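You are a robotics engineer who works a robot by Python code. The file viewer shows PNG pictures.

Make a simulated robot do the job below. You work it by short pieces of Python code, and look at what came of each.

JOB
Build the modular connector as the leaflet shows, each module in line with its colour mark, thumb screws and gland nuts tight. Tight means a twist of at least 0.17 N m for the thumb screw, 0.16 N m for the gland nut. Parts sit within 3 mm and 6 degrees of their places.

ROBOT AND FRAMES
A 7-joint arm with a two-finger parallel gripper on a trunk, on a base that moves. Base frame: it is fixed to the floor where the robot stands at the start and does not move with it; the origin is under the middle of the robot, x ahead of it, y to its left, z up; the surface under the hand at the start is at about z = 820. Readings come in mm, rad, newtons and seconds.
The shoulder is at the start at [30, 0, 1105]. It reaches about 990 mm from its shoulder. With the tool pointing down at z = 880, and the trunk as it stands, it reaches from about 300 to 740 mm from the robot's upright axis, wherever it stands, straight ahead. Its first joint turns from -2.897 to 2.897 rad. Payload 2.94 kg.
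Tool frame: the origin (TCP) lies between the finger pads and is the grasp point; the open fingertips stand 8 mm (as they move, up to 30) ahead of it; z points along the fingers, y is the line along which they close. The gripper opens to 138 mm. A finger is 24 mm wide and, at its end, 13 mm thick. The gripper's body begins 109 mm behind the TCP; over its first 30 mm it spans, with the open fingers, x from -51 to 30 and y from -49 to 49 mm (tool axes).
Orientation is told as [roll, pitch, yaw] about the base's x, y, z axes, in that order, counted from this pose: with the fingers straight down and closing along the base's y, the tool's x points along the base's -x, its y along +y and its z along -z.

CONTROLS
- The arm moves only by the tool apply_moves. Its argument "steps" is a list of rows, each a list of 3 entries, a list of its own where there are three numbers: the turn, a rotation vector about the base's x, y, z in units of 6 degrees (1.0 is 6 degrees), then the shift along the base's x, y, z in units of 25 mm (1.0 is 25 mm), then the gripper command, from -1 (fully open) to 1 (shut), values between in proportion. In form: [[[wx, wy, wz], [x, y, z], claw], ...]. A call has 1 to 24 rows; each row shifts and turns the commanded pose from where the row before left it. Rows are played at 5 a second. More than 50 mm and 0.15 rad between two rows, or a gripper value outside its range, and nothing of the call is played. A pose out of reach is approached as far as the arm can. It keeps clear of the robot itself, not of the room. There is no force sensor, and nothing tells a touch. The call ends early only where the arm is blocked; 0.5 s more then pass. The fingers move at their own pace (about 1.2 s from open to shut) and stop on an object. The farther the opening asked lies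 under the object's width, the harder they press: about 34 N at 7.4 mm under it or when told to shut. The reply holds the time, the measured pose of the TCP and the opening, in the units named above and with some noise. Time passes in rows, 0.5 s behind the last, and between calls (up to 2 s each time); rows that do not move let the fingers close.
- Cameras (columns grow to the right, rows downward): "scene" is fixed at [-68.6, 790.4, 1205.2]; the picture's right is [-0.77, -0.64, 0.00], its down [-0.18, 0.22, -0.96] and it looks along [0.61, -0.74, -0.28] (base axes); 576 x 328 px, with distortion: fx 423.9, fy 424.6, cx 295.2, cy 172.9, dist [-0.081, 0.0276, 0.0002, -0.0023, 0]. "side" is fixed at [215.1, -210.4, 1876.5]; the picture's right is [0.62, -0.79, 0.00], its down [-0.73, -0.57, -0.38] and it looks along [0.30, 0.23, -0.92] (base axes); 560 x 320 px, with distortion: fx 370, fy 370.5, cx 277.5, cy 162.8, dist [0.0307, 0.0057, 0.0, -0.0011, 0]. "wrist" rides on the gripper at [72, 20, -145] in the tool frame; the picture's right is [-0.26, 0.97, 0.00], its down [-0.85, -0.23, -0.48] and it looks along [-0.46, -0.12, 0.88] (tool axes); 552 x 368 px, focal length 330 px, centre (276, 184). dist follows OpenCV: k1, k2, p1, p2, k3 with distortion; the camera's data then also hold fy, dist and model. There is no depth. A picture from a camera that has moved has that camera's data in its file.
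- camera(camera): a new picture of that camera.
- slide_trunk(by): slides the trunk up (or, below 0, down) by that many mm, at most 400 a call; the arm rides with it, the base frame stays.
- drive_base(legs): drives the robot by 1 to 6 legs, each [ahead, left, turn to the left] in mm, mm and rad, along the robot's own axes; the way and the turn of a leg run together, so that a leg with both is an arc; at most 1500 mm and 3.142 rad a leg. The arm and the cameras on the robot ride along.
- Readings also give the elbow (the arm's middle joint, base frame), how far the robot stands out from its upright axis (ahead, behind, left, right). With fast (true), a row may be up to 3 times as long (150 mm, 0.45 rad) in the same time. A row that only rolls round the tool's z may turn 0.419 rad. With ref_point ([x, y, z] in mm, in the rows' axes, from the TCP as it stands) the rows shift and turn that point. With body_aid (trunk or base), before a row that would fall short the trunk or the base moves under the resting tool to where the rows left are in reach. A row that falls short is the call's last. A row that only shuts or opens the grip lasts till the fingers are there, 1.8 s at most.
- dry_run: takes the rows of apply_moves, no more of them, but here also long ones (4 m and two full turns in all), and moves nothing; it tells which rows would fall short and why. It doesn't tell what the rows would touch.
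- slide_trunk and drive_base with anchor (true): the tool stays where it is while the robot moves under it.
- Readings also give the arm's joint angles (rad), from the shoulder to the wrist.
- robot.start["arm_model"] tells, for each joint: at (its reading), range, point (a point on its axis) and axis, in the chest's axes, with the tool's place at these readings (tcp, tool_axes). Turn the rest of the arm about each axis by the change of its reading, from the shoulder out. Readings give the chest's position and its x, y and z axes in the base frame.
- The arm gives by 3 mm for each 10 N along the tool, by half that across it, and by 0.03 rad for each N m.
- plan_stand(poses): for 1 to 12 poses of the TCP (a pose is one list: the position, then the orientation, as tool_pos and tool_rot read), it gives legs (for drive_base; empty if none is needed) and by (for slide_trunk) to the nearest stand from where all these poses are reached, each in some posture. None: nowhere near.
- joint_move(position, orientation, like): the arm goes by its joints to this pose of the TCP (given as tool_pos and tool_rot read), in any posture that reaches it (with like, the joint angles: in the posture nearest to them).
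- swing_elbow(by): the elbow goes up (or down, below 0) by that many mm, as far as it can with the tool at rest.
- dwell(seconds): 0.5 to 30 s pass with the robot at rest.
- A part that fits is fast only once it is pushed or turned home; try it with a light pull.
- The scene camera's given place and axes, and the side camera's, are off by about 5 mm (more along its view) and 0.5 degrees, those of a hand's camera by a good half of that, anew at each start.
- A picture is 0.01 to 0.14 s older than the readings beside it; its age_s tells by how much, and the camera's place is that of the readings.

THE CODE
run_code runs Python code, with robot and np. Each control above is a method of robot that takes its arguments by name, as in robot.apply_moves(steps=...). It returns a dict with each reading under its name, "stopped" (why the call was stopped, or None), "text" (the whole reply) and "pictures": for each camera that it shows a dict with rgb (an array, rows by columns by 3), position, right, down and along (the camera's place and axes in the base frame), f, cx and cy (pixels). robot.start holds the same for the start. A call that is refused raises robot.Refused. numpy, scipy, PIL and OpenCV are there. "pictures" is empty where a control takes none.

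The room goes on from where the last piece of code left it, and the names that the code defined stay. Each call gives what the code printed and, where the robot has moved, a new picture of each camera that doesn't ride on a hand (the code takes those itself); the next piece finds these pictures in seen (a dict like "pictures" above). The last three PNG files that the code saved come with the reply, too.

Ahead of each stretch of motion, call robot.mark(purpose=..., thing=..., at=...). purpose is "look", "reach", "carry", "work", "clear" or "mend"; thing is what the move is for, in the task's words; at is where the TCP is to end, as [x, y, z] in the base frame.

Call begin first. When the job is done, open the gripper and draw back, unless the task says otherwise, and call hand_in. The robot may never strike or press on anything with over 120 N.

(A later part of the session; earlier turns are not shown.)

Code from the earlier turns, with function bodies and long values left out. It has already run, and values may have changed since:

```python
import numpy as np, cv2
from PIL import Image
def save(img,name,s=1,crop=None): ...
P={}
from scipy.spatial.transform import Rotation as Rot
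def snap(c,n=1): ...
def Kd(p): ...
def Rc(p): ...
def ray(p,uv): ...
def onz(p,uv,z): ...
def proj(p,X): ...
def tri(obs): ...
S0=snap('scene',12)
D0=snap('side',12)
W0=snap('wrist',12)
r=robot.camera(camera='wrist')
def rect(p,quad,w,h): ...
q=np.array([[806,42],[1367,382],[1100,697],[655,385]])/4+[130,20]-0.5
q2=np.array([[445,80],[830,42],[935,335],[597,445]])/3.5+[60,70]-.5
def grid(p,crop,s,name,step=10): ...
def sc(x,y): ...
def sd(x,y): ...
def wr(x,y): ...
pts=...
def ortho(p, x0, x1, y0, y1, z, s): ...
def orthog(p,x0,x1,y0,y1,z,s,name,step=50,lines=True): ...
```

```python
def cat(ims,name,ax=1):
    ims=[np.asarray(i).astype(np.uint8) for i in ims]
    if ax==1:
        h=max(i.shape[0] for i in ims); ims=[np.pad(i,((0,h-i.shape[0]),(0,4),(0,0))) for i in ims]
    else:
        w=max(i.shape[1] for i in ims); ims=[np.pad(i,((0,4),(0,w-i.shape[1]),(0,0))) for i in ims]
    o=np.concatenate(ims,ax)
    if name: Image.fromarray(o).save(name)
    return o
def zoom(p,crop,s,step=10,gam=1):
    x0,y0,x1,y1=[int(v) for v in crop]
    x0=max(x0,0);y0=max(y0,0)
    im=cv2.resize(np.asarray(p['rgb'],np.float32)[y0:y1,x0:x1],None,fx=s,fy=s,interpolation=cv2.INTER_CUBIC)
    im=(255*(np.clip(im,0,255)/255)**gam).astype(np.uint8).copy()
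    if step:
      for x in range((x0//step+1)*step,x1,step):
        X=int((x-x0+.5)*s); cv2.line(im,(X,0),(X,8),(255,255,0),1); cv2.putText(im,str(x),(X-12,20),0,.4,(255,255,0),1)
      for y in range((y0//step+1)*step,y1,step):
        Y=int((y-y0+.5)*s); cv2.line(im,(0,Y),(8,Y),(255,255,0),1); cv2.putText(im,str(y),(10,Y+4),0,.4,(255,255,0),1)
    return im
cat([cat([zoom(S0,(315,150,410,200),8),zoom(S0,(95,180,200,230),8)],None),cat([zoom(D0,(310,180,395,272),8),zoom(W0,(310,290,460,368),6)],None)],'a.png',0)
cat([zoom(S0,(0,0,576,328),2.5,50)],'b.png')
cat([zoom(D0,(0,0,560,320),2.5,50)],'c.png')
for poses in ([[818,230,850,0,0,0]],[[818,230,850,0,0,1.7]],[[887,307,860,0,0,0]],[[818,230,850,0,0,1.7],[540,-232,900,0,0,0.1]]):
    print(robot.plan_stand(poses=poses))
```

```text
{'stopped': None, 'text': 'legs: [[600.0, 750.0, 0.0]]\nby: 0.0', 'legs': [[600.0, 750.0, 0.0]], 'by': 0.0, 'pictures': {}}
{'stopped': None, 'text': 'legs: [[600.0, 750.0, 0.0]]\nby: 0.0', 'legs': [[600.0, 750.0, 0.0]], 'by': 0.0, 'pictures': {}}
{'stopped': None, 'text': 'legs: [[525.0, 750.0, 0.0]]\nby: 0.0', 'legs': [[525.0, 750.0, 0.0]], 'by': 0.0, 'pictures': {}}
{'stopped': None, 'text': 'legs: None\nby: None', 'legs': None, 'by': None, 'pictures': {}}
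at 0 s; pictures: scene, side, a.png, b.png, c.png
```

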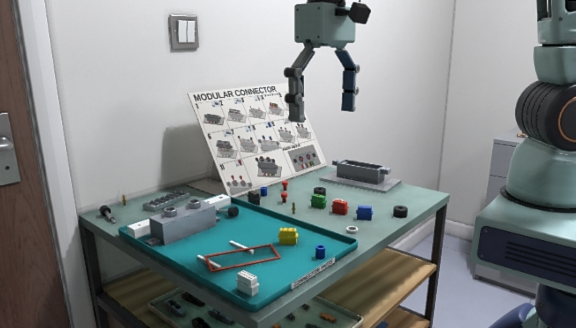

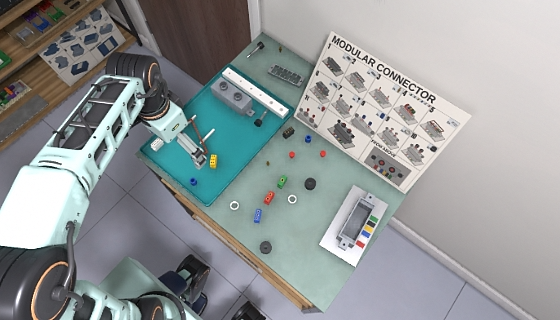

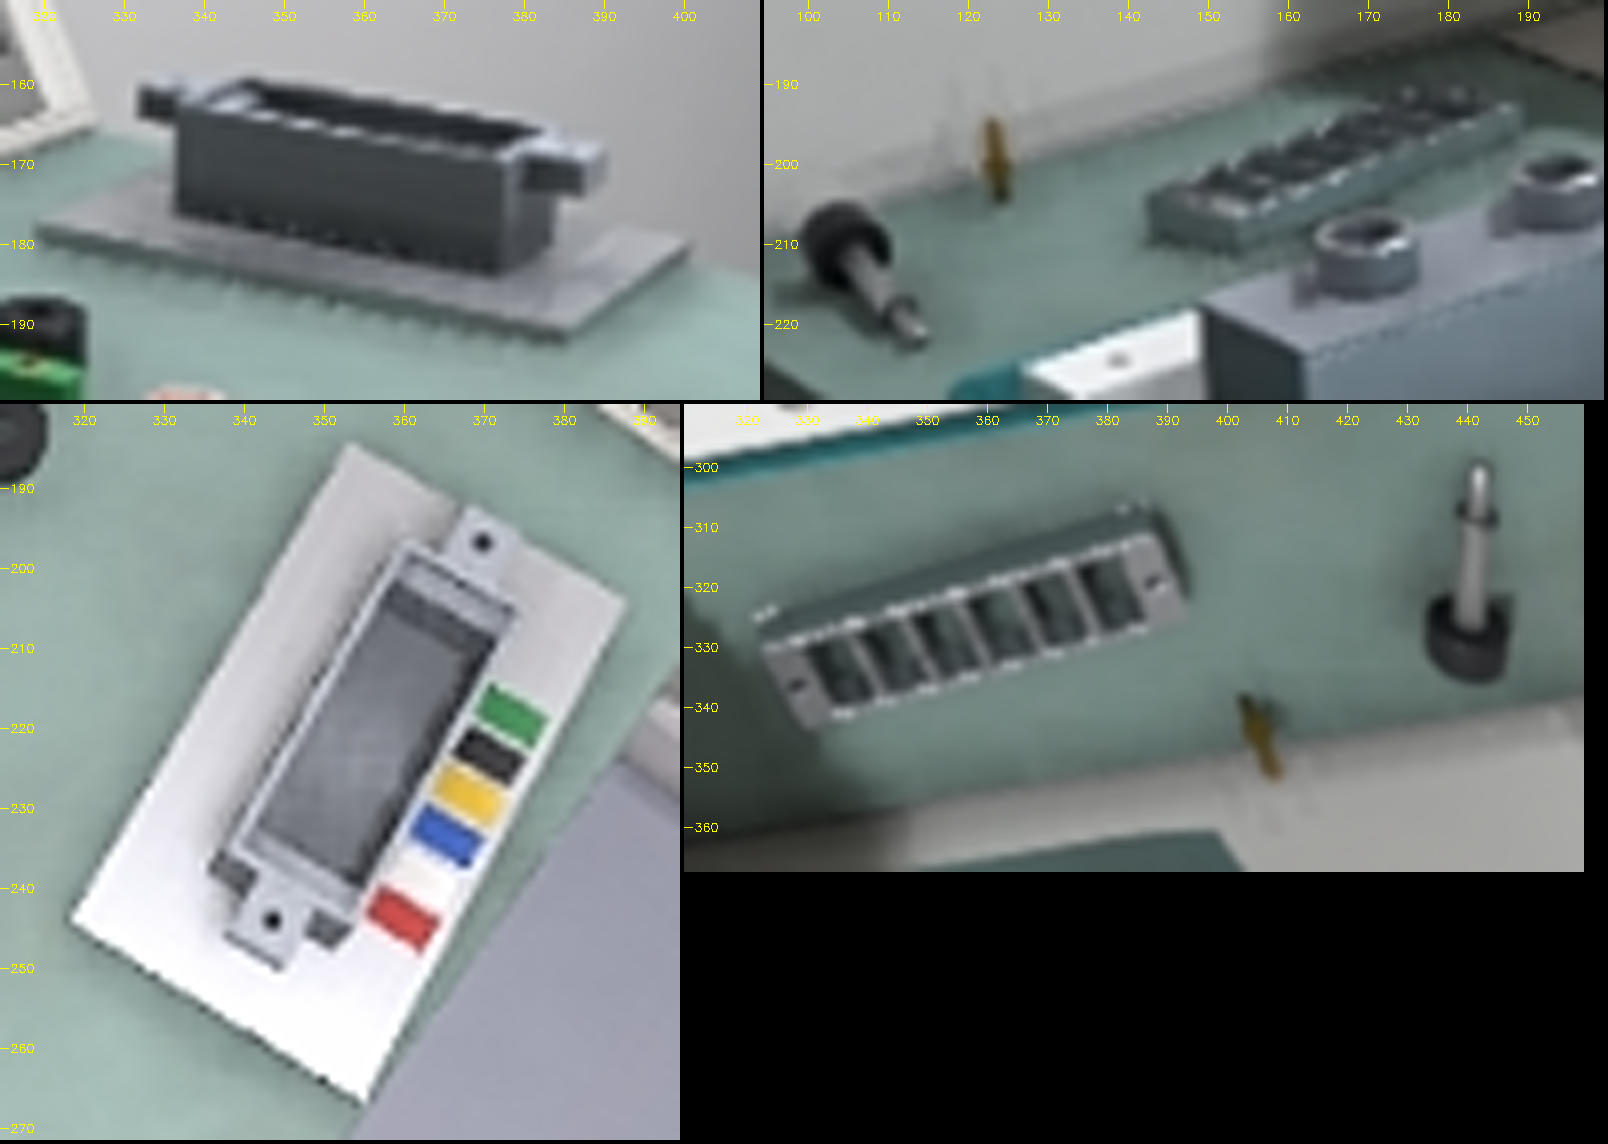

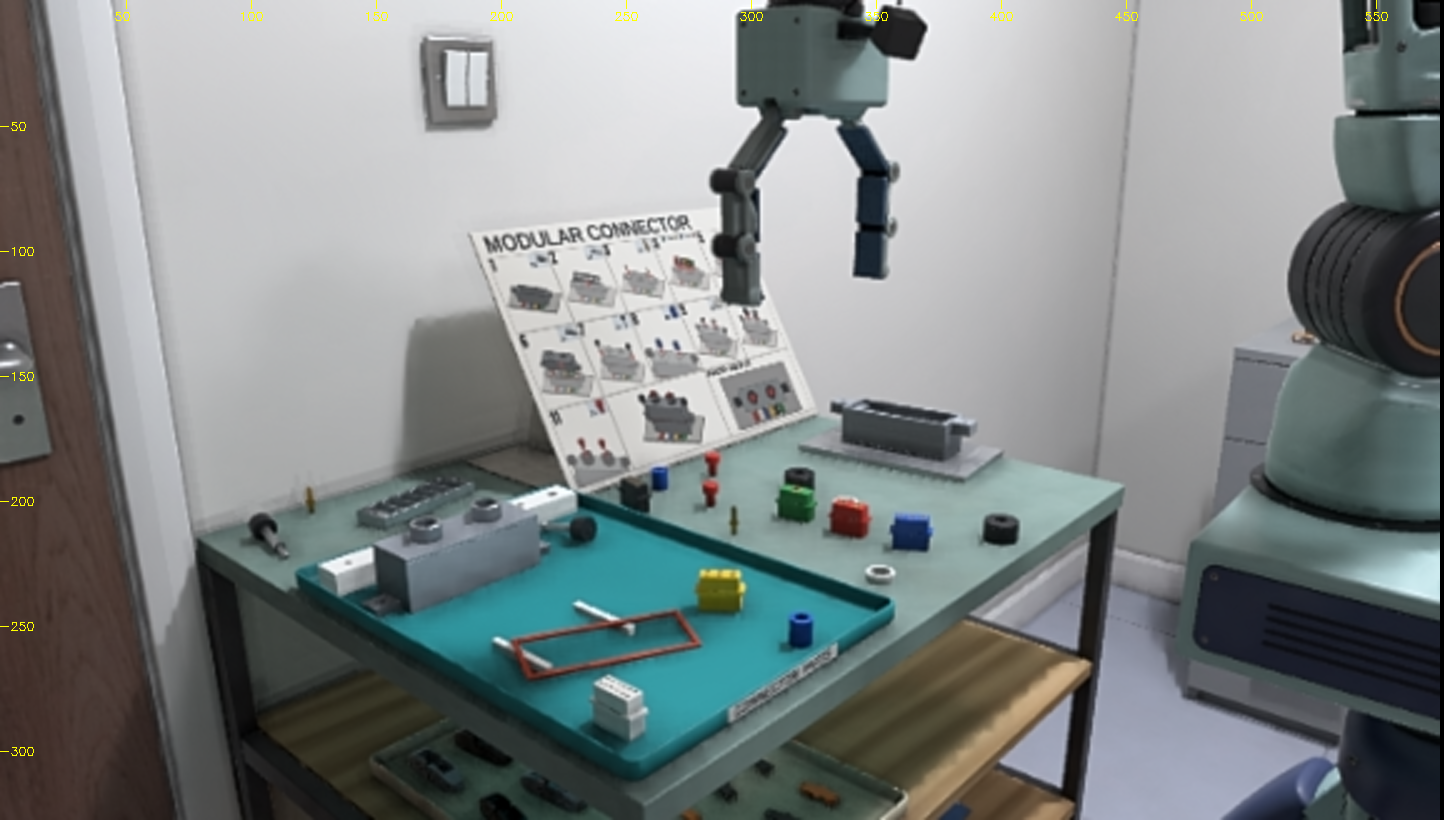

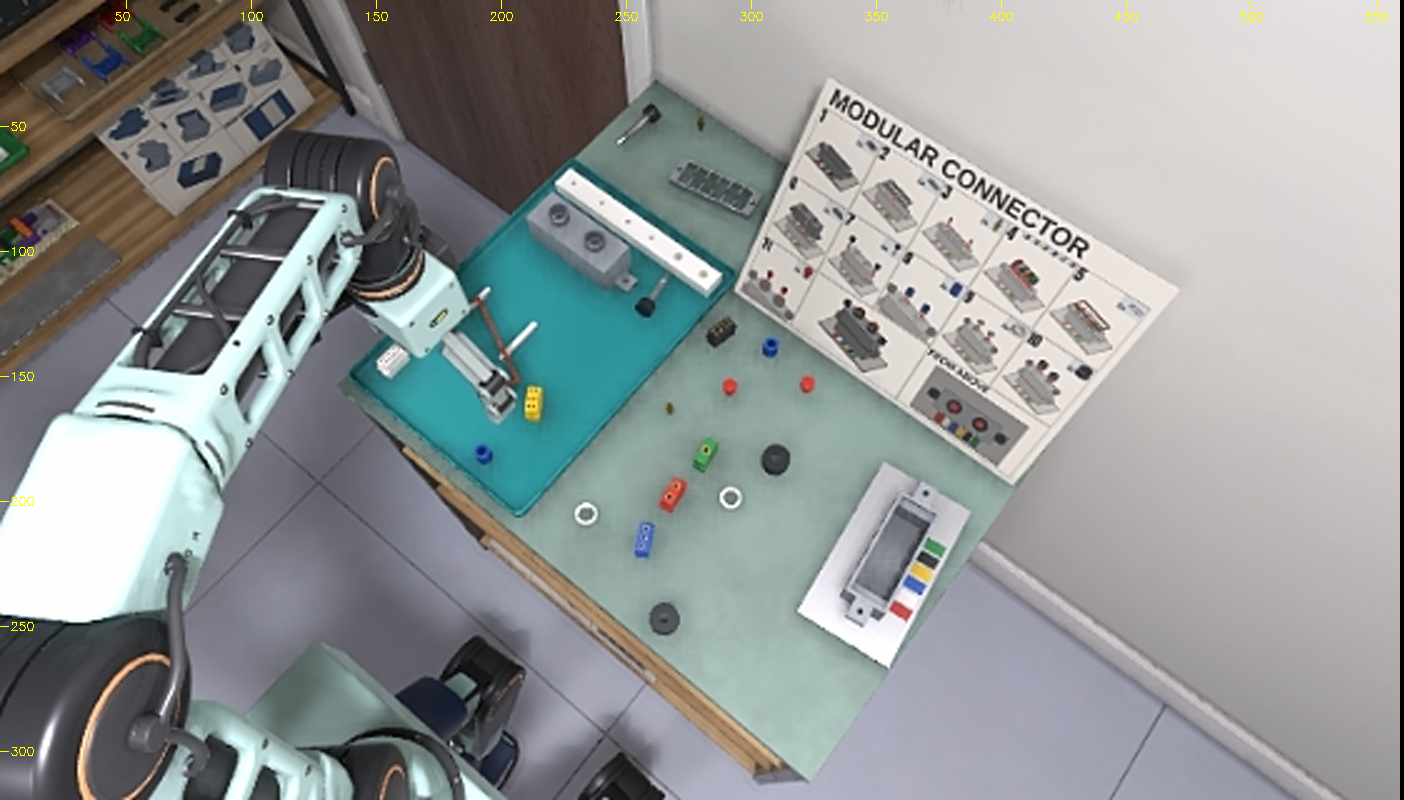

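```python
orthog(D0,-500,1100,-700,1700,0,0.6,'a.png',100)
print(proj(D0,[[-68,790,0],[-68,790,600],[-68,790,1205]]))
ps=[robot.camera(camera='wrist')['pictures']['wrist'] for i in range(10)]
print(np.array([np.r_[p['position'],p['along'],p['right']] for p in ps]).round(4))
print(np.std([p['rgb'].astype(float) for p in ps],0).mean())
# wall: door frame foot, switch
print(tri([(S0,(197/2.5,537/2.5)),(D0,(657/2.5,80/2.5))]))
for uv in [(404/2.5,140/2.5),(350/2.5,112/2.5),(975/2.5,560/2.5),(1250/2.5,770/2.5)]: print(onz(D0,uv,0))
for poses in ([[818,230,850,0,0,1.7]],[[859,372,850,0,0,0]]):
    print(robot.dry_run(steps=[[[0,0,0],[(poses[0][0]-363)/25,(poses[0][1]-200)/25,-9],0]])['text'])
```

```text
[[  86.71197121  231.8282887 ]
 [   4.75504656  196.74130831]
 [-214.47533861  106.33166408]]
[[ 2.8970e+02  2.2140e+02  1.2402e+03  4.5920e-01 -1.2490e-01 -8.7950e-01
   2.6310e-01  9.6480e-01  4.0000e-04]
 [ 2.8970e+02  2.2140e+02  1.2402e+03  4.5920e-01 -1.2490e-01 -8.7950e-01
   2.6310e-01  9.6480e-01  4.0000e-04]
 [ 2.8970e+02  2.2140e+02  1.2402e+03  4.5920e-01 -1.2490e-01 -8.7950e-01
   2.6310e-01  9.6480e-01  4.0000e-04]
 [ 2.8970e+02  2.2140e+02  1.2402e+03  4.5920e-01 -1.2490e-01 -8.7950e-01
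   2.6310e-01  9.6480e-01  4.0000e-04]
 [ 2.8970e+02  2.2140e+02  1.2402e+03  4.5920e-01 -1.2490e-01 -8.7950e-01
   2.6310e-01  9.6480e-01  4.0000e-04]
 [ 2.8970e+02  2.2140e+02  1.2402e+03  4.5920e-01 -1.2490e-01 -8.7950e-01
   2.6310e-01  9.6480e-01  4.0000e-04]
 [ 2.8970e+02  2.2140e+02  1.2402e+03  4.5920e-01 -1.2490e-01 -8.7950e-01
   2.6310e-01  9.6480e-01  4.0000e-04]
 [ 2.8970e+02  2.2140e+02  1.2402e+03  4.5920e-01 -1.2490e-01 -8.7950e-01
   2.6310e-01  9.6480e-01  4.0000e-04]
 [ 2.8970e+02  2.2140e+02  1.2402e+03  4.5920e-01 -1.2490e-01 -8.7950e-01
   2.6310e-01  9.6480e-01  4.0000e-04]
 [ 2.8970e+02  2.2140e+02  1.2402e+03  4.5920e-01 -1.2490e-01 -8.7950e-01
   2.6310e-01  9.6480e-01  4.0000e-04]]
5.707846878932568
(array([919.0953463 , 409.20344257, 826.65902846]), [array([0.1, 0.1]), array([-0. , -0.1])])
[ 939.71013394 1268.3734233     0.        ]
[ 917.25330162 1432.99734674    0.        ]
[ 911.42240804 -396.16789926    0.        ]
[  888.06502441 -1001.56321219     0.        ]
would fall short: row 1 (row 1: the arm is stretched; short by 131.0 mm and 0.0 rad; no clear posture reaches the last pose from here; it does with the base 200.0 mm ahead and 0.0 to the left; with body_aid the robot looks for a place from which the rows are in reach)
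would fall short: row 1 (row 1: the arm is stretched; short by 225.0 mm and 0.0 rad; no clear posture reaches the last pose from here; it does with the base 300.0 mm ahead and 0.0 to the left; with body_aid the robot looks for a place from which the rows are in reach)
at 0 s; pictures: scene, side, a.png
```

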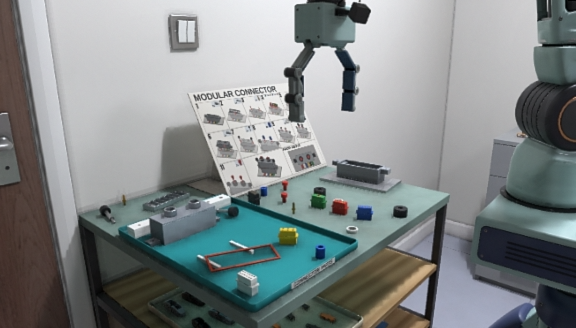

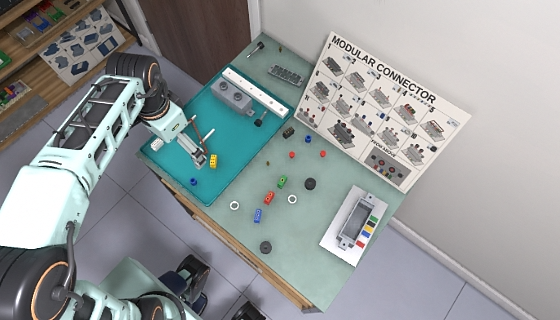

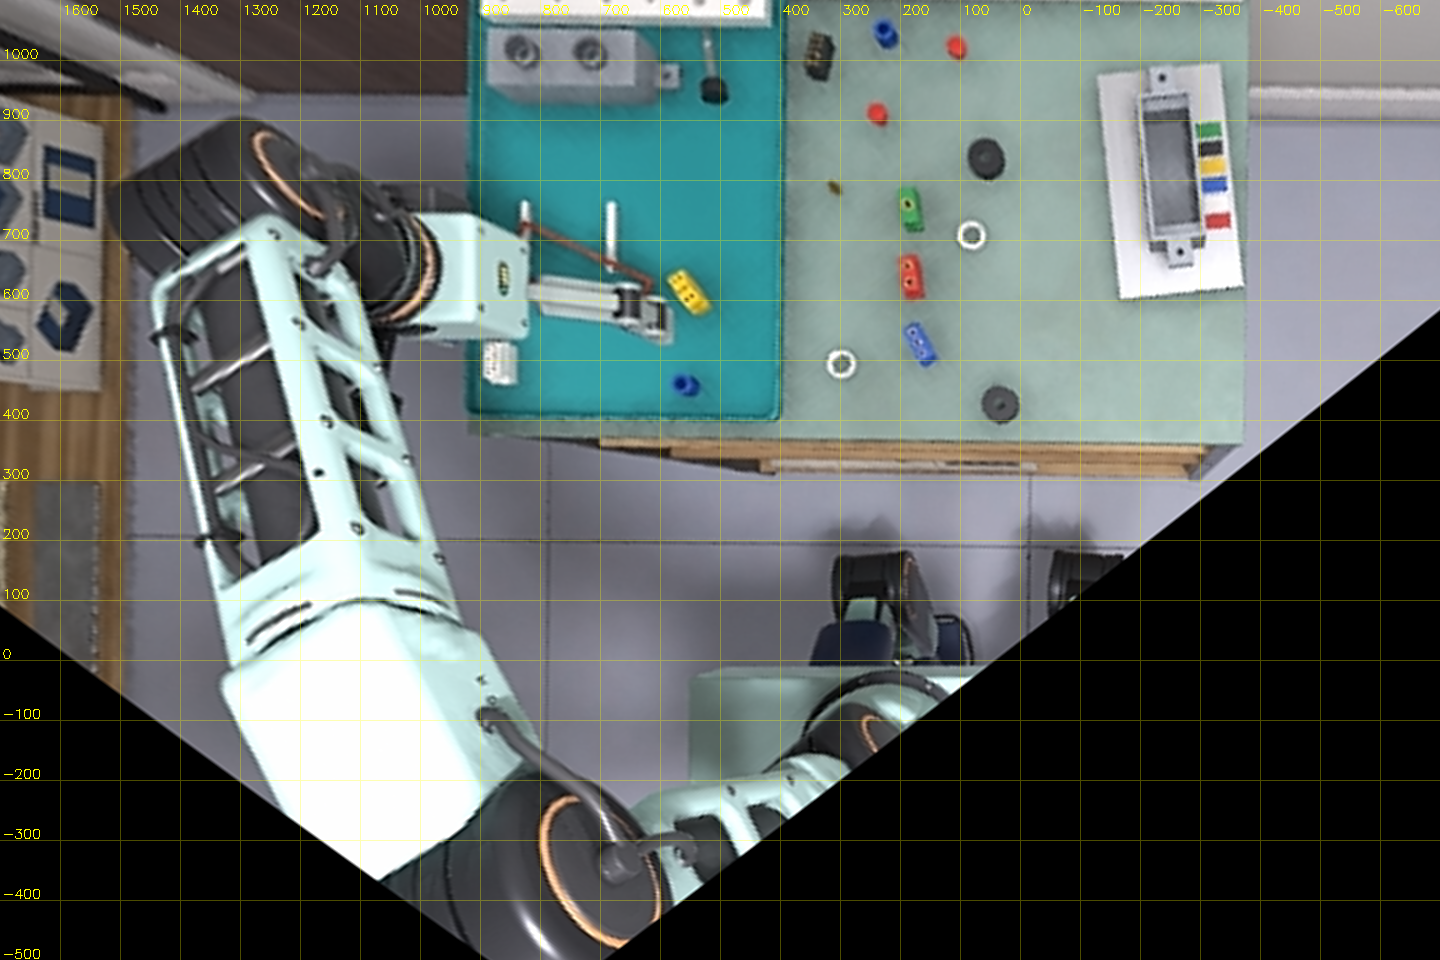

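```python
for p in ([730,0,880,0,0,0],[760,0,880,0,0,0],[790,0,880,0,0,0],[730,230,860,0,0,0],[770,230,860,0,0,0],[818,230,860,0,-0.35,0],[818,230,860,0,0.35,0],[887,307,860,0,-0.7,0],[859,372,850,0,0,0]):
    print(p,robot.plan_stand(poses=[p])['text'].replace('\n',' '))
AM=robot.start['arm_model']
def fk(q,chest=np.array([0.7,0.6,1104.7]),head=0,full=False):
    R=np.eye(3);t=np.zeros(3);pts=[]
    for i in range(7):
        a=np.array(AM['axis'][i]);p=np.array(AM['point'][i]);Ri=Rot.from_rotvec(a/np.linalg.norm(a)*(q[i]-AM['at'][i])).as_matrix()
        pts.append(R@p+t)
        t=t+R@(p-Ri@p);R=R@Ri
    H=Rot.from_euler('z',head).as_matrix()
    P_=H@(R@np.array(AM['tcp'])+t)+chest; RR=H@R@np.array(AM['tool_axes']).T
    if full: return P_,RR,np.array(pts)@H.T+chest
    return P_,RR
print(fk(AM['at'],full=True))
print(fk([0,0,0,0.035,0,0,0],full=True))
```

```text
[730, 0, 880, 0, 0, 0] legs: None by: None
[760, 0, 880, 0, 0, 0] legs: None by: None
[790, 0, 880, 0, 0, 0] legs: None by: None
[730, 230, 860, 0, 0, 0] legs: [[525.0, 750.0, 0.0]] by: 0.0
[770, 230, 860, 0, 0, 0] legs: [[525.0, 750.0, 0.0]] by: 0.0
[818, 230, 860, 0, -0.35, 0] legs: [[450.0, 750.0, 0.0]] by: 0.0
[818, 230, 860, 0, 0.35, 0] legs: [[600.0, 750.0, 0.0]] by: 0.0
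[887, 307, 860, 0, -0.7, 0] legs: [[375.0, 750.0, 0.0]] by: 0.0
[859, 372, 850, 0, 0, 0] legs: [[450.0, 750.0, 0.0]] by: 0.0
(array([ 362.8,  201.7, 1096.2]), array([[-1.e+00,  0.e+00, -1.e-04],
       [ 0.e+00,  1.e+00,  1.e-04],
       [ 1.e-04,  1.e-04, -1.e+00]]), array([[3.0700e+01, 6.0000e-01, 9.6470e+02],
       [3.0700e+01, 6.0000e-01, 1.1047e+03],
       [3.4300e+01, 3.7000e+00, 1.2126e+03],
       [7.1900e+01, 2.8300e+01, 1.4629e+03],
       [1.7210e+02, 8.8200e+01, 1.4543e+03],
       [3.6280e+02, 2.0160e+02, 1.3682e+03],
       [3.6280e+02, 2.0160e+02, 1.2982e+03]]))
(array([5.25302533e+01, 6.33426184e-01, 2.08745056e+03]), array([[ 9.99388642e-01,  2.99788029e-04,  3.49608585e-02],
       [-3.00887308e-04,  9.99999959e-01,  2.64677783e-05],
       [-3.49608488e-02, -3.69712248e-05,  9.99388692e-01]]), array([[3.07000000e+01, 6.00000000e-01, 9.64700000e+02],
       [3.07000000e+01, 6.00000000e-01, 1.10470000e+03],
       [3.07778815e+01, 6.06927894e-01, 1.21270451e+03],
       [6.49585986e+01, 5.62435338e-01, 1.46469793e+03],
       [3.46910194e+01, 5.66624305e-01, 1.57777262e+03],
       [4.30435032e+01, 5.56014601e-01, 1.81561604e+03],
       [4.54883234e+01, 5.48273619e-01, 1.88557334e+03]]))
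at 0 s; pictures: scene, side
```

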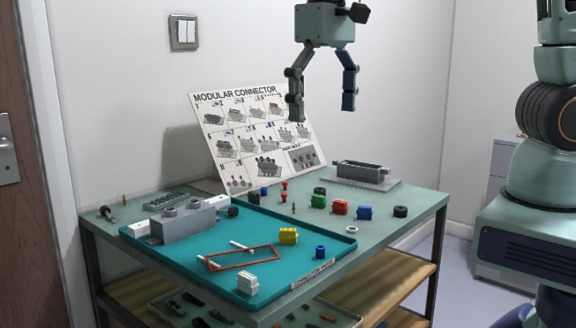

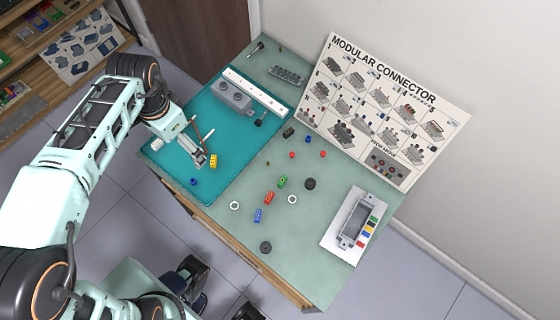

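```python
for p in ([560,0,900,0,0,0],[590,0,900,0,0,0],[620,0,900,0,0,0],[650,0,900,0,0,0],[680,0,900,0,0,0]):
    print(p,robot.plan_stand(poses=[p])['text'].replace('\n',' '))
R0=np.diag([-1.,1,-1])
def RT(yaw=0,tilt=0,az=0):
    # tool yaw about z (rad), then leaning so that the fingers point toward azimuth az by tilt
    ax=np.array([np.sin(az),-np.cos(az),0.])
    return Rot.from_rotvec(ax*tilt).as_matrix()@Rot.from_euler('z',yaw).as_matrix()@R0
def rpy2R(r): return Rot.from_euler('xyz',r).as_matrix()@R0
def R2rpy(R): return Rot.from_matrix(R@R0.T).as_euler('xyz')
st=robot.start
CP=np.array(st['tool_pos'],float);CR=rpy2R(st['tool_rot'])
def dry(wps,p=None,R=None):
    p=CP if p is None else p; R=CR if R is None else R; rows=[]
    for q,Q in wps:
        rows.append([list(np.degrees(Rot.from_matrix(Q@R.T).as_rotvec())/6),list((np.array(q)-p)/25),0]);p=np.array(q,float);R=Q
    return robot.dry_run(steps=rows)['text']
for t in (35,40,45):
    print(t,dry([([887,307-130,850],RT(0.2,np.radians(t),0.2))]))
cat([zoom(S0,(440,150,576,328),5,20),zoom(D0,(60,220,330,320),4,20)],'a.png')
```

```text
[560, 0, 900, 0, 0, 0] legs: [] by: 0.0
[590, 0, 900, 0, 0, 0] legs: [] by: 0.0
[620, 0, 900, 0, 0, 0] legs: [] by: 0.0
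[650, 0, 900, 0, 0, 0] legs: [] by: 0.0
[680, 0, 900, 0, 0, 0] legs: [] by: 0.0
35 would fall short: row 1 (row 1: the arm is stretched; short by 9.0 mm and 0.017 rad; no clear posture reaches the last pose from here; it does with the base 100.0 mm ahead and 0.0 to the left; it does with the tool turned by [0.105, -0.506, 0.0] rad about the base axes; with body_aid the robot looks for a place from which the rows are in reach)
40 every row is in reach
45 every row is in reach
at 0 s; pictures: scene, side, a.png
```

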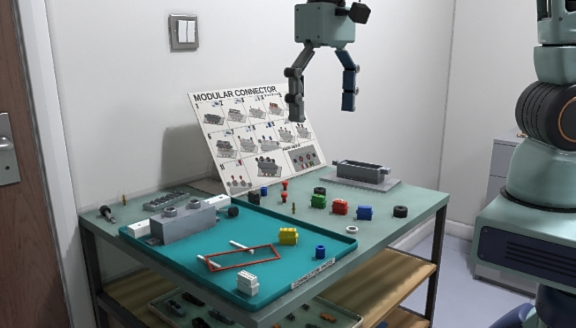

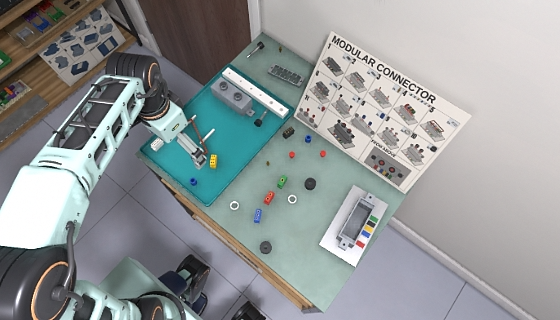

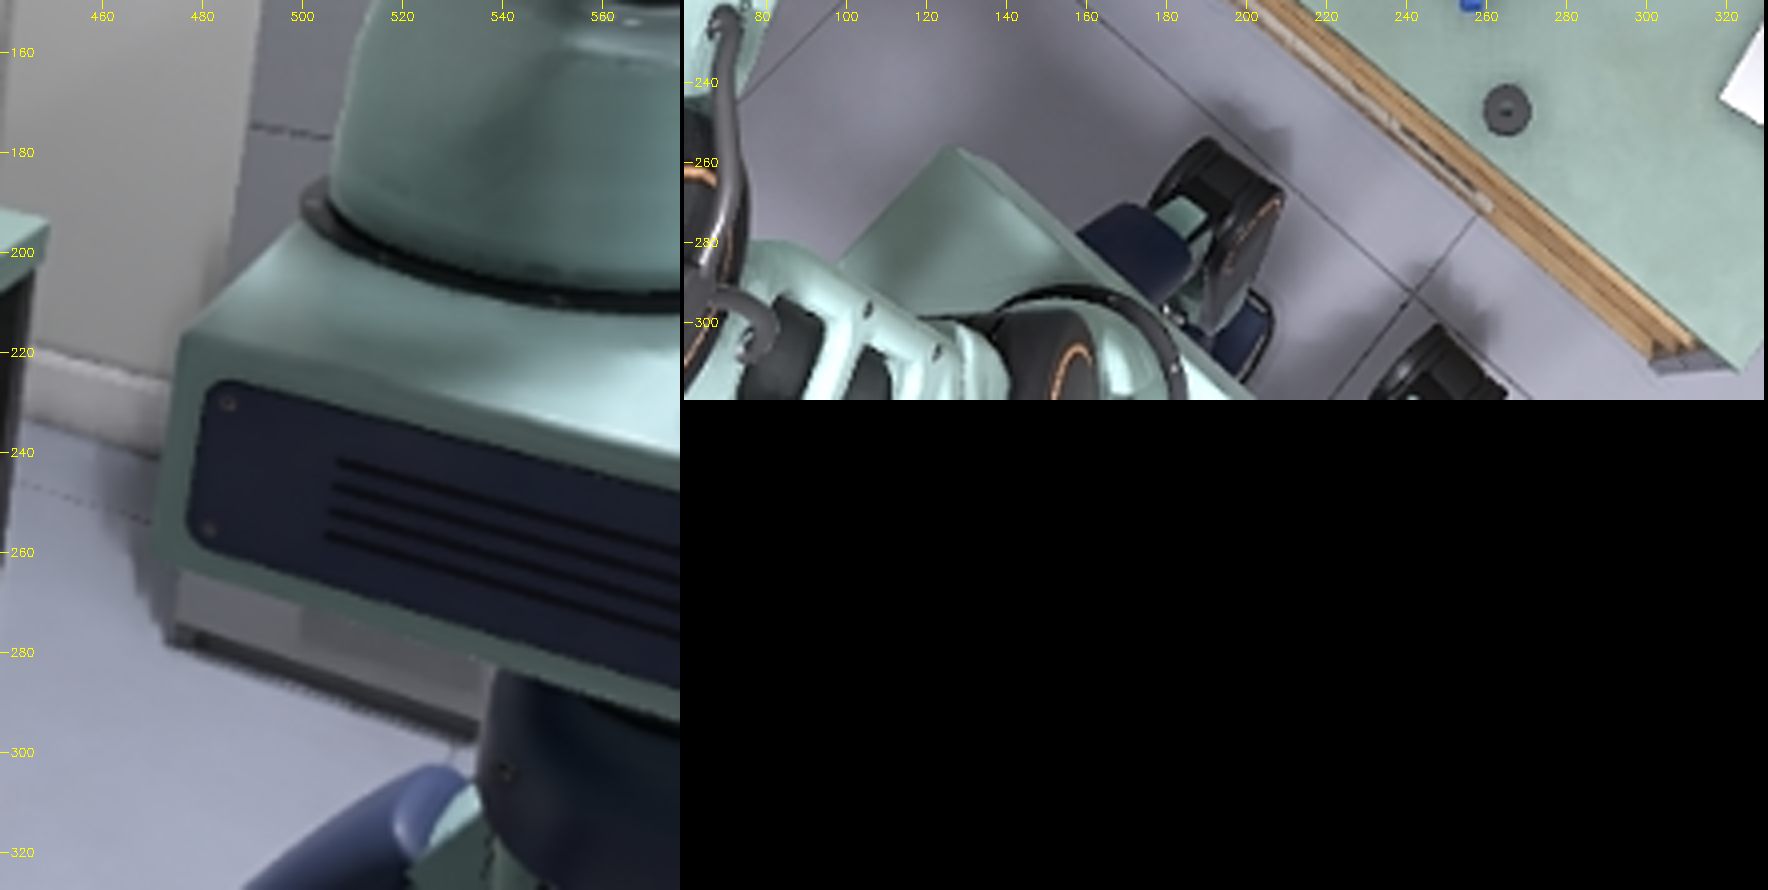

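```python
LOG=[]
def show(r):
    print({k:r[k] for k in ['stopped','clock','tool_pos','tool_rot','width','joint angles','robot x, y, heading'] if k in r})
robot.mark(purpose='reach',thing='frame',at=[818,230,850])
r=robot.drive_base(legs=[[-35,415,0],[0,333*np.pi/2,-np.pi/2],[0,115,0]])
print(r['text']); LAST=r
W1=snap('wrist',8); print({k:v for k,v in W1.items() if k!='rgb'})
save(W1['rgb'],'a.png',2.5)
```

```text
clock: 10.0
tool_pos: [616.2, 402.2, 1095.6]
tool_rot: [-0.001, 0.0, -1.539]
width: 137.9
joint angles: [-0.71, 0.044, -0.169, 1.897, 0.007, 1.201, 0.538]
elbow: [433.9, 689.3, 1463.6]
trunk travel left (down, up): [-325.0, 129.0]
robot x, y, heading: [402.6, 761.0, -1.538]
stands out: [413.0, 283.0, 295.0, 283.0]
chest position: [402.6, 758.3, 1104.5]
chest axes: [[0.0312, -0.9995, 0.0], [0.9995, 0.0312, -0.0011], [0.0011, 0.0, 1.0]]
cut short: leg 2
{'position': array([ 632.8,  476.7, 1240.1]), 'right': array([ 0.9727, -0.2323, -0.0028]), 'down': array([-0.2029, -0.8553,  0.4768]), 'along': array([-0.1131, -0.4632, -0.879 ]), 'f': 329.6, 'cx': 276.0, 'cy': 184.0, 'age_s': 0.016, 'tool_pos': array([0, 0, 0]), 'tool_rot': array([0, 0, 0])}
at 10 s; pictures: scene, side, a.png
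```

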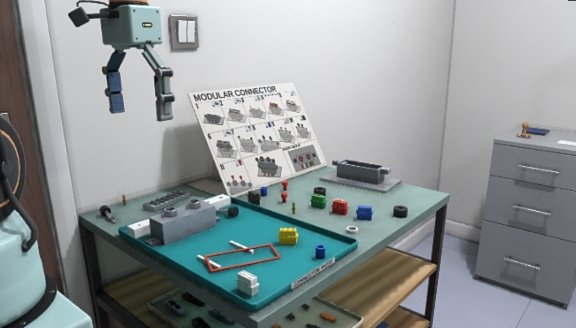

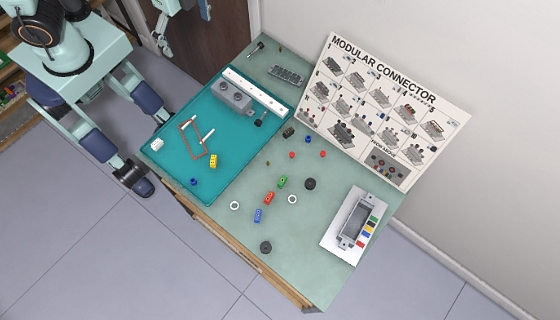

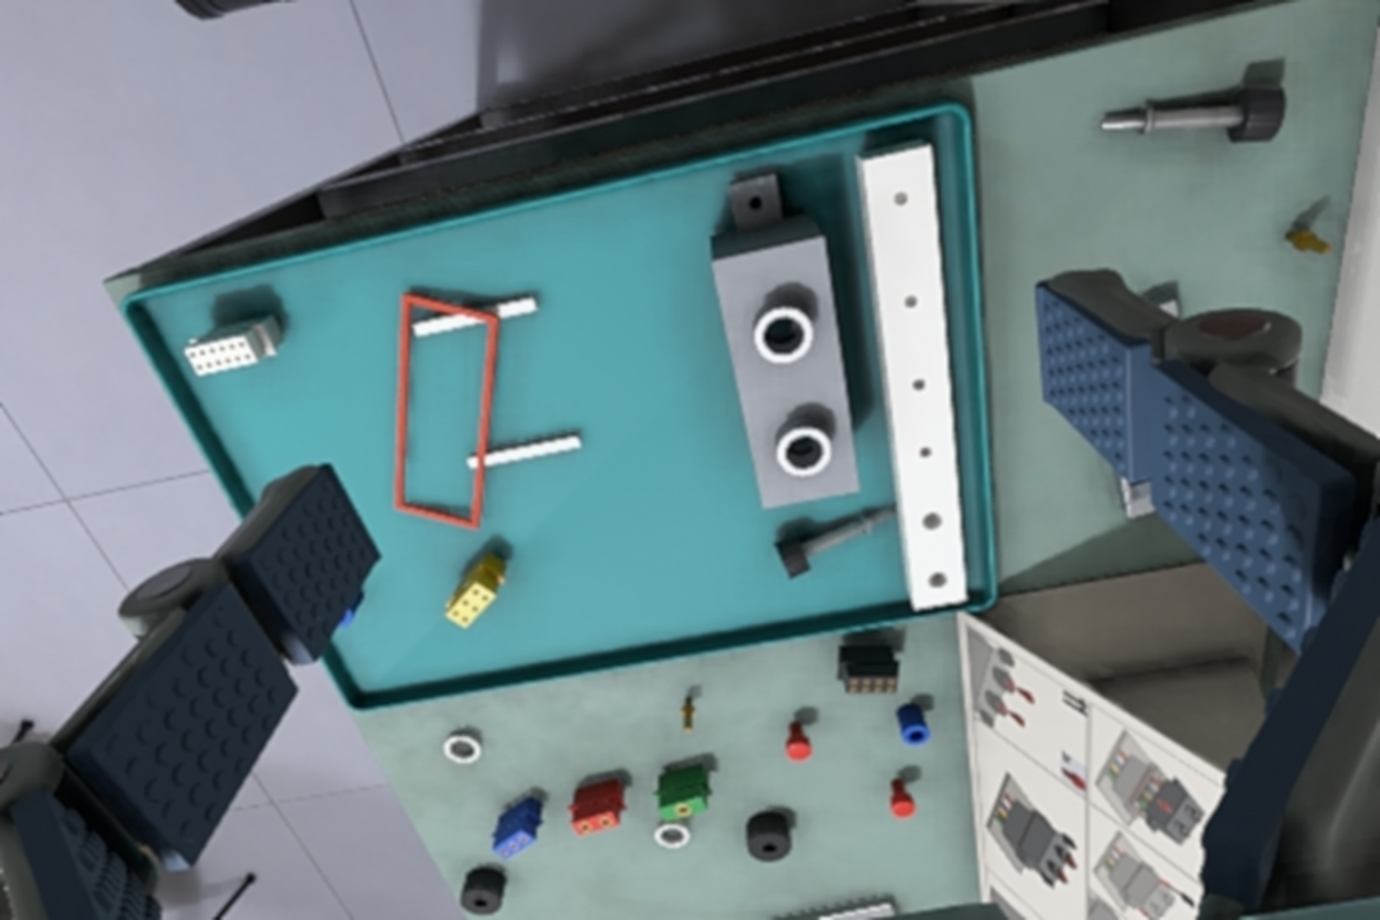

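```python
print(LAST['stopped'])
S1=snap('scene',16);D1=snap('side',16)
for i in range(3):
    p=robot.camera(camera='wrist')['pictures']['wrist']; print(p['position'],p['along'],p['right'])
for i in range(4):
    r=robot.dwell(seconds=0.5); p=robot.camera(camera='wrist')['pictures']['wrist']
    R=rpy2R(r['tool_rot']); print(r['clock'],r['tool_pos'],r['tool_rot'],r['joint angles'],r['chest position'],p['position'],p['along'],p['right'],(R.T@(p['position']-r['tool_pos'])).round(2),(R.T@p['along']).round(4),(R.T@p['right']).round(4))
print(robot.dry_run(steps=[[[0,0,0],[0,0,0],0]]))
```

```text
None
[ 632.8  476.7 1240.1] [-0.1131 -0.4632 -0.879 ] [ 0.9727 -0.2323 -0.0028]
[ 632.8  476.7 1240.1] [-0.1131 -0.4632 -0.879 ] [ 0.9727 -0.2323 -0.0028]
[ 632.8  476.7 1240.1] [-0.1131 -0.4632 -0.879 ] [ 0.9727 -0.2323 -0.0028]
10.5 [613.2, 403.1, 1096.6] [0.001, 0.0, -1.539] [-0.709, 0.044, -0.171, 1.899, 0.007, 1.201, 0.538] [401.6, 758.7, 1104.5] [ 630.6  477.8 1241.2] [-0.1109 -0.4629 -0.8795] [ 0.9729 -0.2312 -0.001 ] [  74.11   19.91 -144.58] [-0.4591 -0.1264  0.8794] [-0.262   0.9651  0.002 ]
11.0 [613.6, 403.1, 1096.6] [0.001, 0.0, -1.539] [-0.709, 0.044, -0.171, 1.899, 0.009, 1.201, 0.536] [402.1, 758.7, 1104.5] [ 631.   477.8 1241.1] [-0.1109 -0.463  -0.8795] [ 0.973  -0.231  -0.0011] [  74.11   19.91 -144.48] [-0.4592 -0.1264  0.8794] [-0.2618  0.9652  0.0021]
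11.5 [613.6, 403.1, 1096.6] [0.001, 0.0, -1.539] [-0.709, 0.044, -0.171, 1.899, 0.009, 1.201, 0.536] [402.1, 758.7, 1104.5] [ 631.   477.8 1241.1] [-0.1109 -0.463  -0.8795] [ 0.973 -0.231 -0.001] [  74.11   19.91 -144.48] [-0.4592 -0.1264  0.8794] [-0.2618  0.9652  0.002 ]
12.0 [613.6, 403.1, 1096.6] [0.001, 0.0, -1.539] [-0.709, 0.044, -0.171, 1.899, 0.009, 1.201, 0.536] [402.0, 758.7, 1104.5] [ 631.   477.8 1241.1] [-0.1109 -0.463  -0.8795] [ 0.973  -0.2311 -0.001 ] [  74.11   19.91 -144.48] [-0.4592 -0.1264  0.8794] [-0.2619  0.9652  0.002 ]
{'stopped': None, 'text': 'every row is in reach', 'every row is in reach': '', 'pictures': {}}
at 12 s; pictures: scene, side
```

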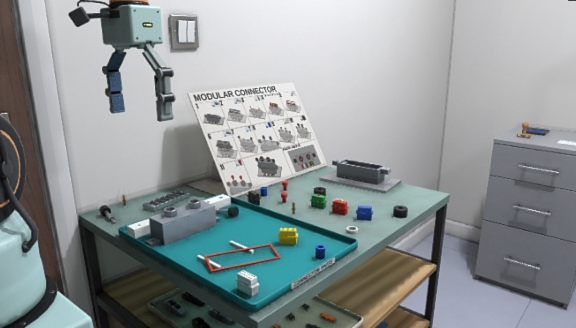

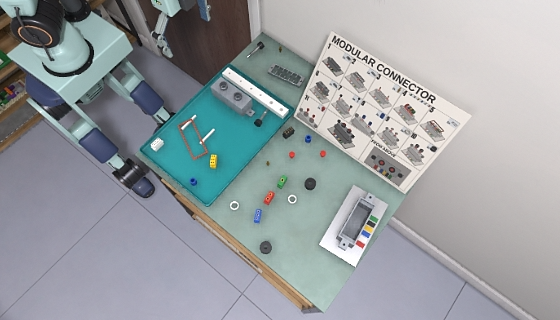

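```python
W1=snap('wrist',8)
from scipy.spatial.transform import Slerp
MR=np.array([[-0.2631,0.9648,0],[-0.8484,-0.2316,-0.4759],[-0.4592,-0.1249,0.8795]])
u_,s_,v_=np.linalg.svd(MR);MR=u_@v_      # camera axes (rows) in the tool frame
MT=np.array([72.4,20.2,-144.5])
def toolpose(p):
    u,s,v=np.linalg.svd(Rc(p)); R=(u@v).T@MR
    return np.array(p['position'])-R@MT,R
OPEN=138.
def claw(w): return float(np.clip(1-w/69.,-1,1))
def plan(wps,vmax=42.,wmax=0.135,blend=35.,vend=None,ease=True):
    # wps: list of (pos,R or None,opening or None); the opening is ordered at the start of that stretch
    Ps=[CP.copy()];Rs=[CR.copy()];Ws=[]
    for w in wps:
        w=tuple(w)+(None,)*(3-len(w))
        Ps.append(np.array(w[0],float) if w[0] is not None else Ps[-1]);Rs.append(w[1] if w[1] is not None else Rs[-1]);Ws.append(w[2])
    n=len(Ps)-1;N=200
    u=np.linspace(0,n,n*N+1);Ps=np.array(Ps)
    X=np.stack([np.interp(u,np.arange(n+1),Ps[:,k]) for k in range(3)],1)
    L=np.linalg.norm(np.diff(Ps,axis=0),axis=1)
    for i in range(1,n):
        if min(L[i-1],L[i])<1e-6: continue
        b=min(blend,0.45*L[i-1],0.45*L[i]);a0=b/L[i-1];a1=b/L[i]
        m=(u>i-a0)&(u<i+a1);t=np.where(u[m]<i,0.5*(u[m]-i+a0)/a0,0.5+0.5*(u[m]-i)/a1)[:,None]
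        A=Ps[i]+(Ps[i-1]-Ps[i])*a0;B=Ps[i]+(Ps[i+1]-Ps[i])*a1
        X[m]=(1-t)**2*A+2*t*(1-t)*Ps[i]+t**2*B
    sl=Slerp(np.arange(n+1),Rot.from_matrix(np.array(Rs)));Q=sl(u)
    d=np.linalg.norm(np.diff(X,axis=0),axis=1);an=(Q[1:]*Q[:-1].inv()).magnitude()
    ds=np.maximum(np.maximum(d/vmax,an/wmax),1e-9);s=np.r_[0,np.cumsum(ds)];T=s[-1]
    if ease:
        sm=(s[1:]+s[:-1])/2;v=np.minimum(1,np.minimum(np.sqrt((sm+.05)/1.0),np.sqrt((T-sm+.03)/1.3)));s=np.r_[0,np.cumsum(ds/v)]
    k=max(1,int(np.ceil(s[-1])));us=np.interp(np.linspace(0,s[-1],k+1),s,u);us[-1]=n;us[0]=0
    Xs=np.stack([np.interp(us,u,X[:,j]) for j in range(3)],1);Qs=sl(np.clip(us,0,n))
    rows=[];o=OPEN;poses=[]
    for j in range(k):
        for i in range(n):
            if Ws[i] is not None and us[j+1]>i and (us[j]>=i or j==k-1 or i==0): o=Ws[i]
        rows.append([list(np.degrees((Qs[j+1]*Qs[j].inv()).as_rotvec())/6),list((Xs[j+1]-Xs[j])/25),claw(o)]);poses.append((Xs[j+1],Qs[j+1].as_matrix(),o))
    return rows,poses
def play(rows,poses,quiet=False,**kw):
    global CP,CR,OPEN,LAST
    nc=int(np.ceil(len(rows)/24));sz=int(np.ceil(len(rows)/nc))
    for i in range(0,len(rows),sz):
        r=robot.apply_moves(steps=[[[float(v) for v in a],[float(v) for v in b],float(c)] for a,b,c in rows[i:i+sz]],**kw);LAST=r
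        CP,CR,OPEN=poses[min(i+sz,len(rows))-1];CP=np.array(CP)
        LOG.append((r['clock'],CP.copy(),CR.copy(),OPEN,r['tool_pos'],r['tool_rot'],r['width'],r['joint angles']))
        extra=[l for l in r['text'].split('\n') if l.split(':')[0] not in ('clock','tool_pos','tool_rot','width','joint angles','elbow','trunk travel left (down, up)','robot x, y, heading','stands out','chest position','chest axes')]
        if extra: print('EXTRA',extra)
        if r['stopped'] or any('short' in e for e in extra):
            print('STOPPED',r['text']);raise RuntimeError('stopped')
    if not quiet: status()
    return r
def status():
    r=LAST;p=r['pictures'].get('wrist') or robot.camera(camera='wrist')['pictures']['wrist'];tp,tR=toolpose(p)
    print('t',r['clock'],'cmd',CP.round(1),'read',r['tool_pos'],'cam-cmd',(tp-CP).round(2),'rot err mrad',(1000*Rot.from_matrix(tR@CR.T).as_rotvec()).round(1),'w',r['width'],'q',r['joint angles'])
def go(*wps,check=True,quiet=False,**kw):
    rows,poses=plan(wps,**kw)
    if check and len(rows)<=24:
        t=robot.dry_run(steps=[[[float(v) for v in a],[float(v) for v in b],float(c)] for a,b,c in rows])['text']
        if 'every row' not in t: print(t);raise RuntimeError('dry run')
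    return play(rows,poses,quiet)
def grip(w,n=1,quiet=False):
    return play([[[0,0,0],[0,0,0],claw(w)]]*n,[(CP,CR,w)]*n,quiet)
def sync():
    global CP,CR
    CP,CR=toolpose(robot.camera(camera='wrist')['pictures']['wrist'])
VIEWS={}
def look(name,n=8):
    p=snap('wrist',n);p['tp'],p['tR']=toolpose(p);p['w']=LAST['width'];p['read']=(LAST['tool_pos'],LAST['tool_rot']);p['cmd']=(CP.copy(),CR.copy());VIEWS[name]=p;return p
for nm,p,rd in (('W0',W0,robot.start),('W1',W1,r)):
    p['tp'],p['tR']=toolpose(p);p['w']=137.9;p['read']=(rd['tool_pos'],rd['tool_rot']);VIEWS[nm]=p
sync();print(CP,R2rpy(CR))
D=np.radians
go(([815,250,960],RT(D(-81)),64))
print(LAST['pictures'].keys())
W2=look('W2');save(W2['rgb'],'a.png',2.5)
```

```text
[ 613.03008938  404.79397376 1096.61037253] [-1.21275137e-03  1.96603500e-04 -1.53770874e+00]
EXTRA ["joints allow a turn about the tool's z of: [2.793, -3.84]"]
t 14.2 cmd [815. 250. 960.] read [814.7, 250.3, 959.5] cam-cmd [-0.2   1.15 -2.15] rot err mrad [ 3.1  8.4 -7.5] w 63.8 q [-0.724, 0.848, -0.084, 1.07, 0.063, 1.232, 0.529]
dict_keys([])
at 14 s; pictures: scene, side, a.png
```

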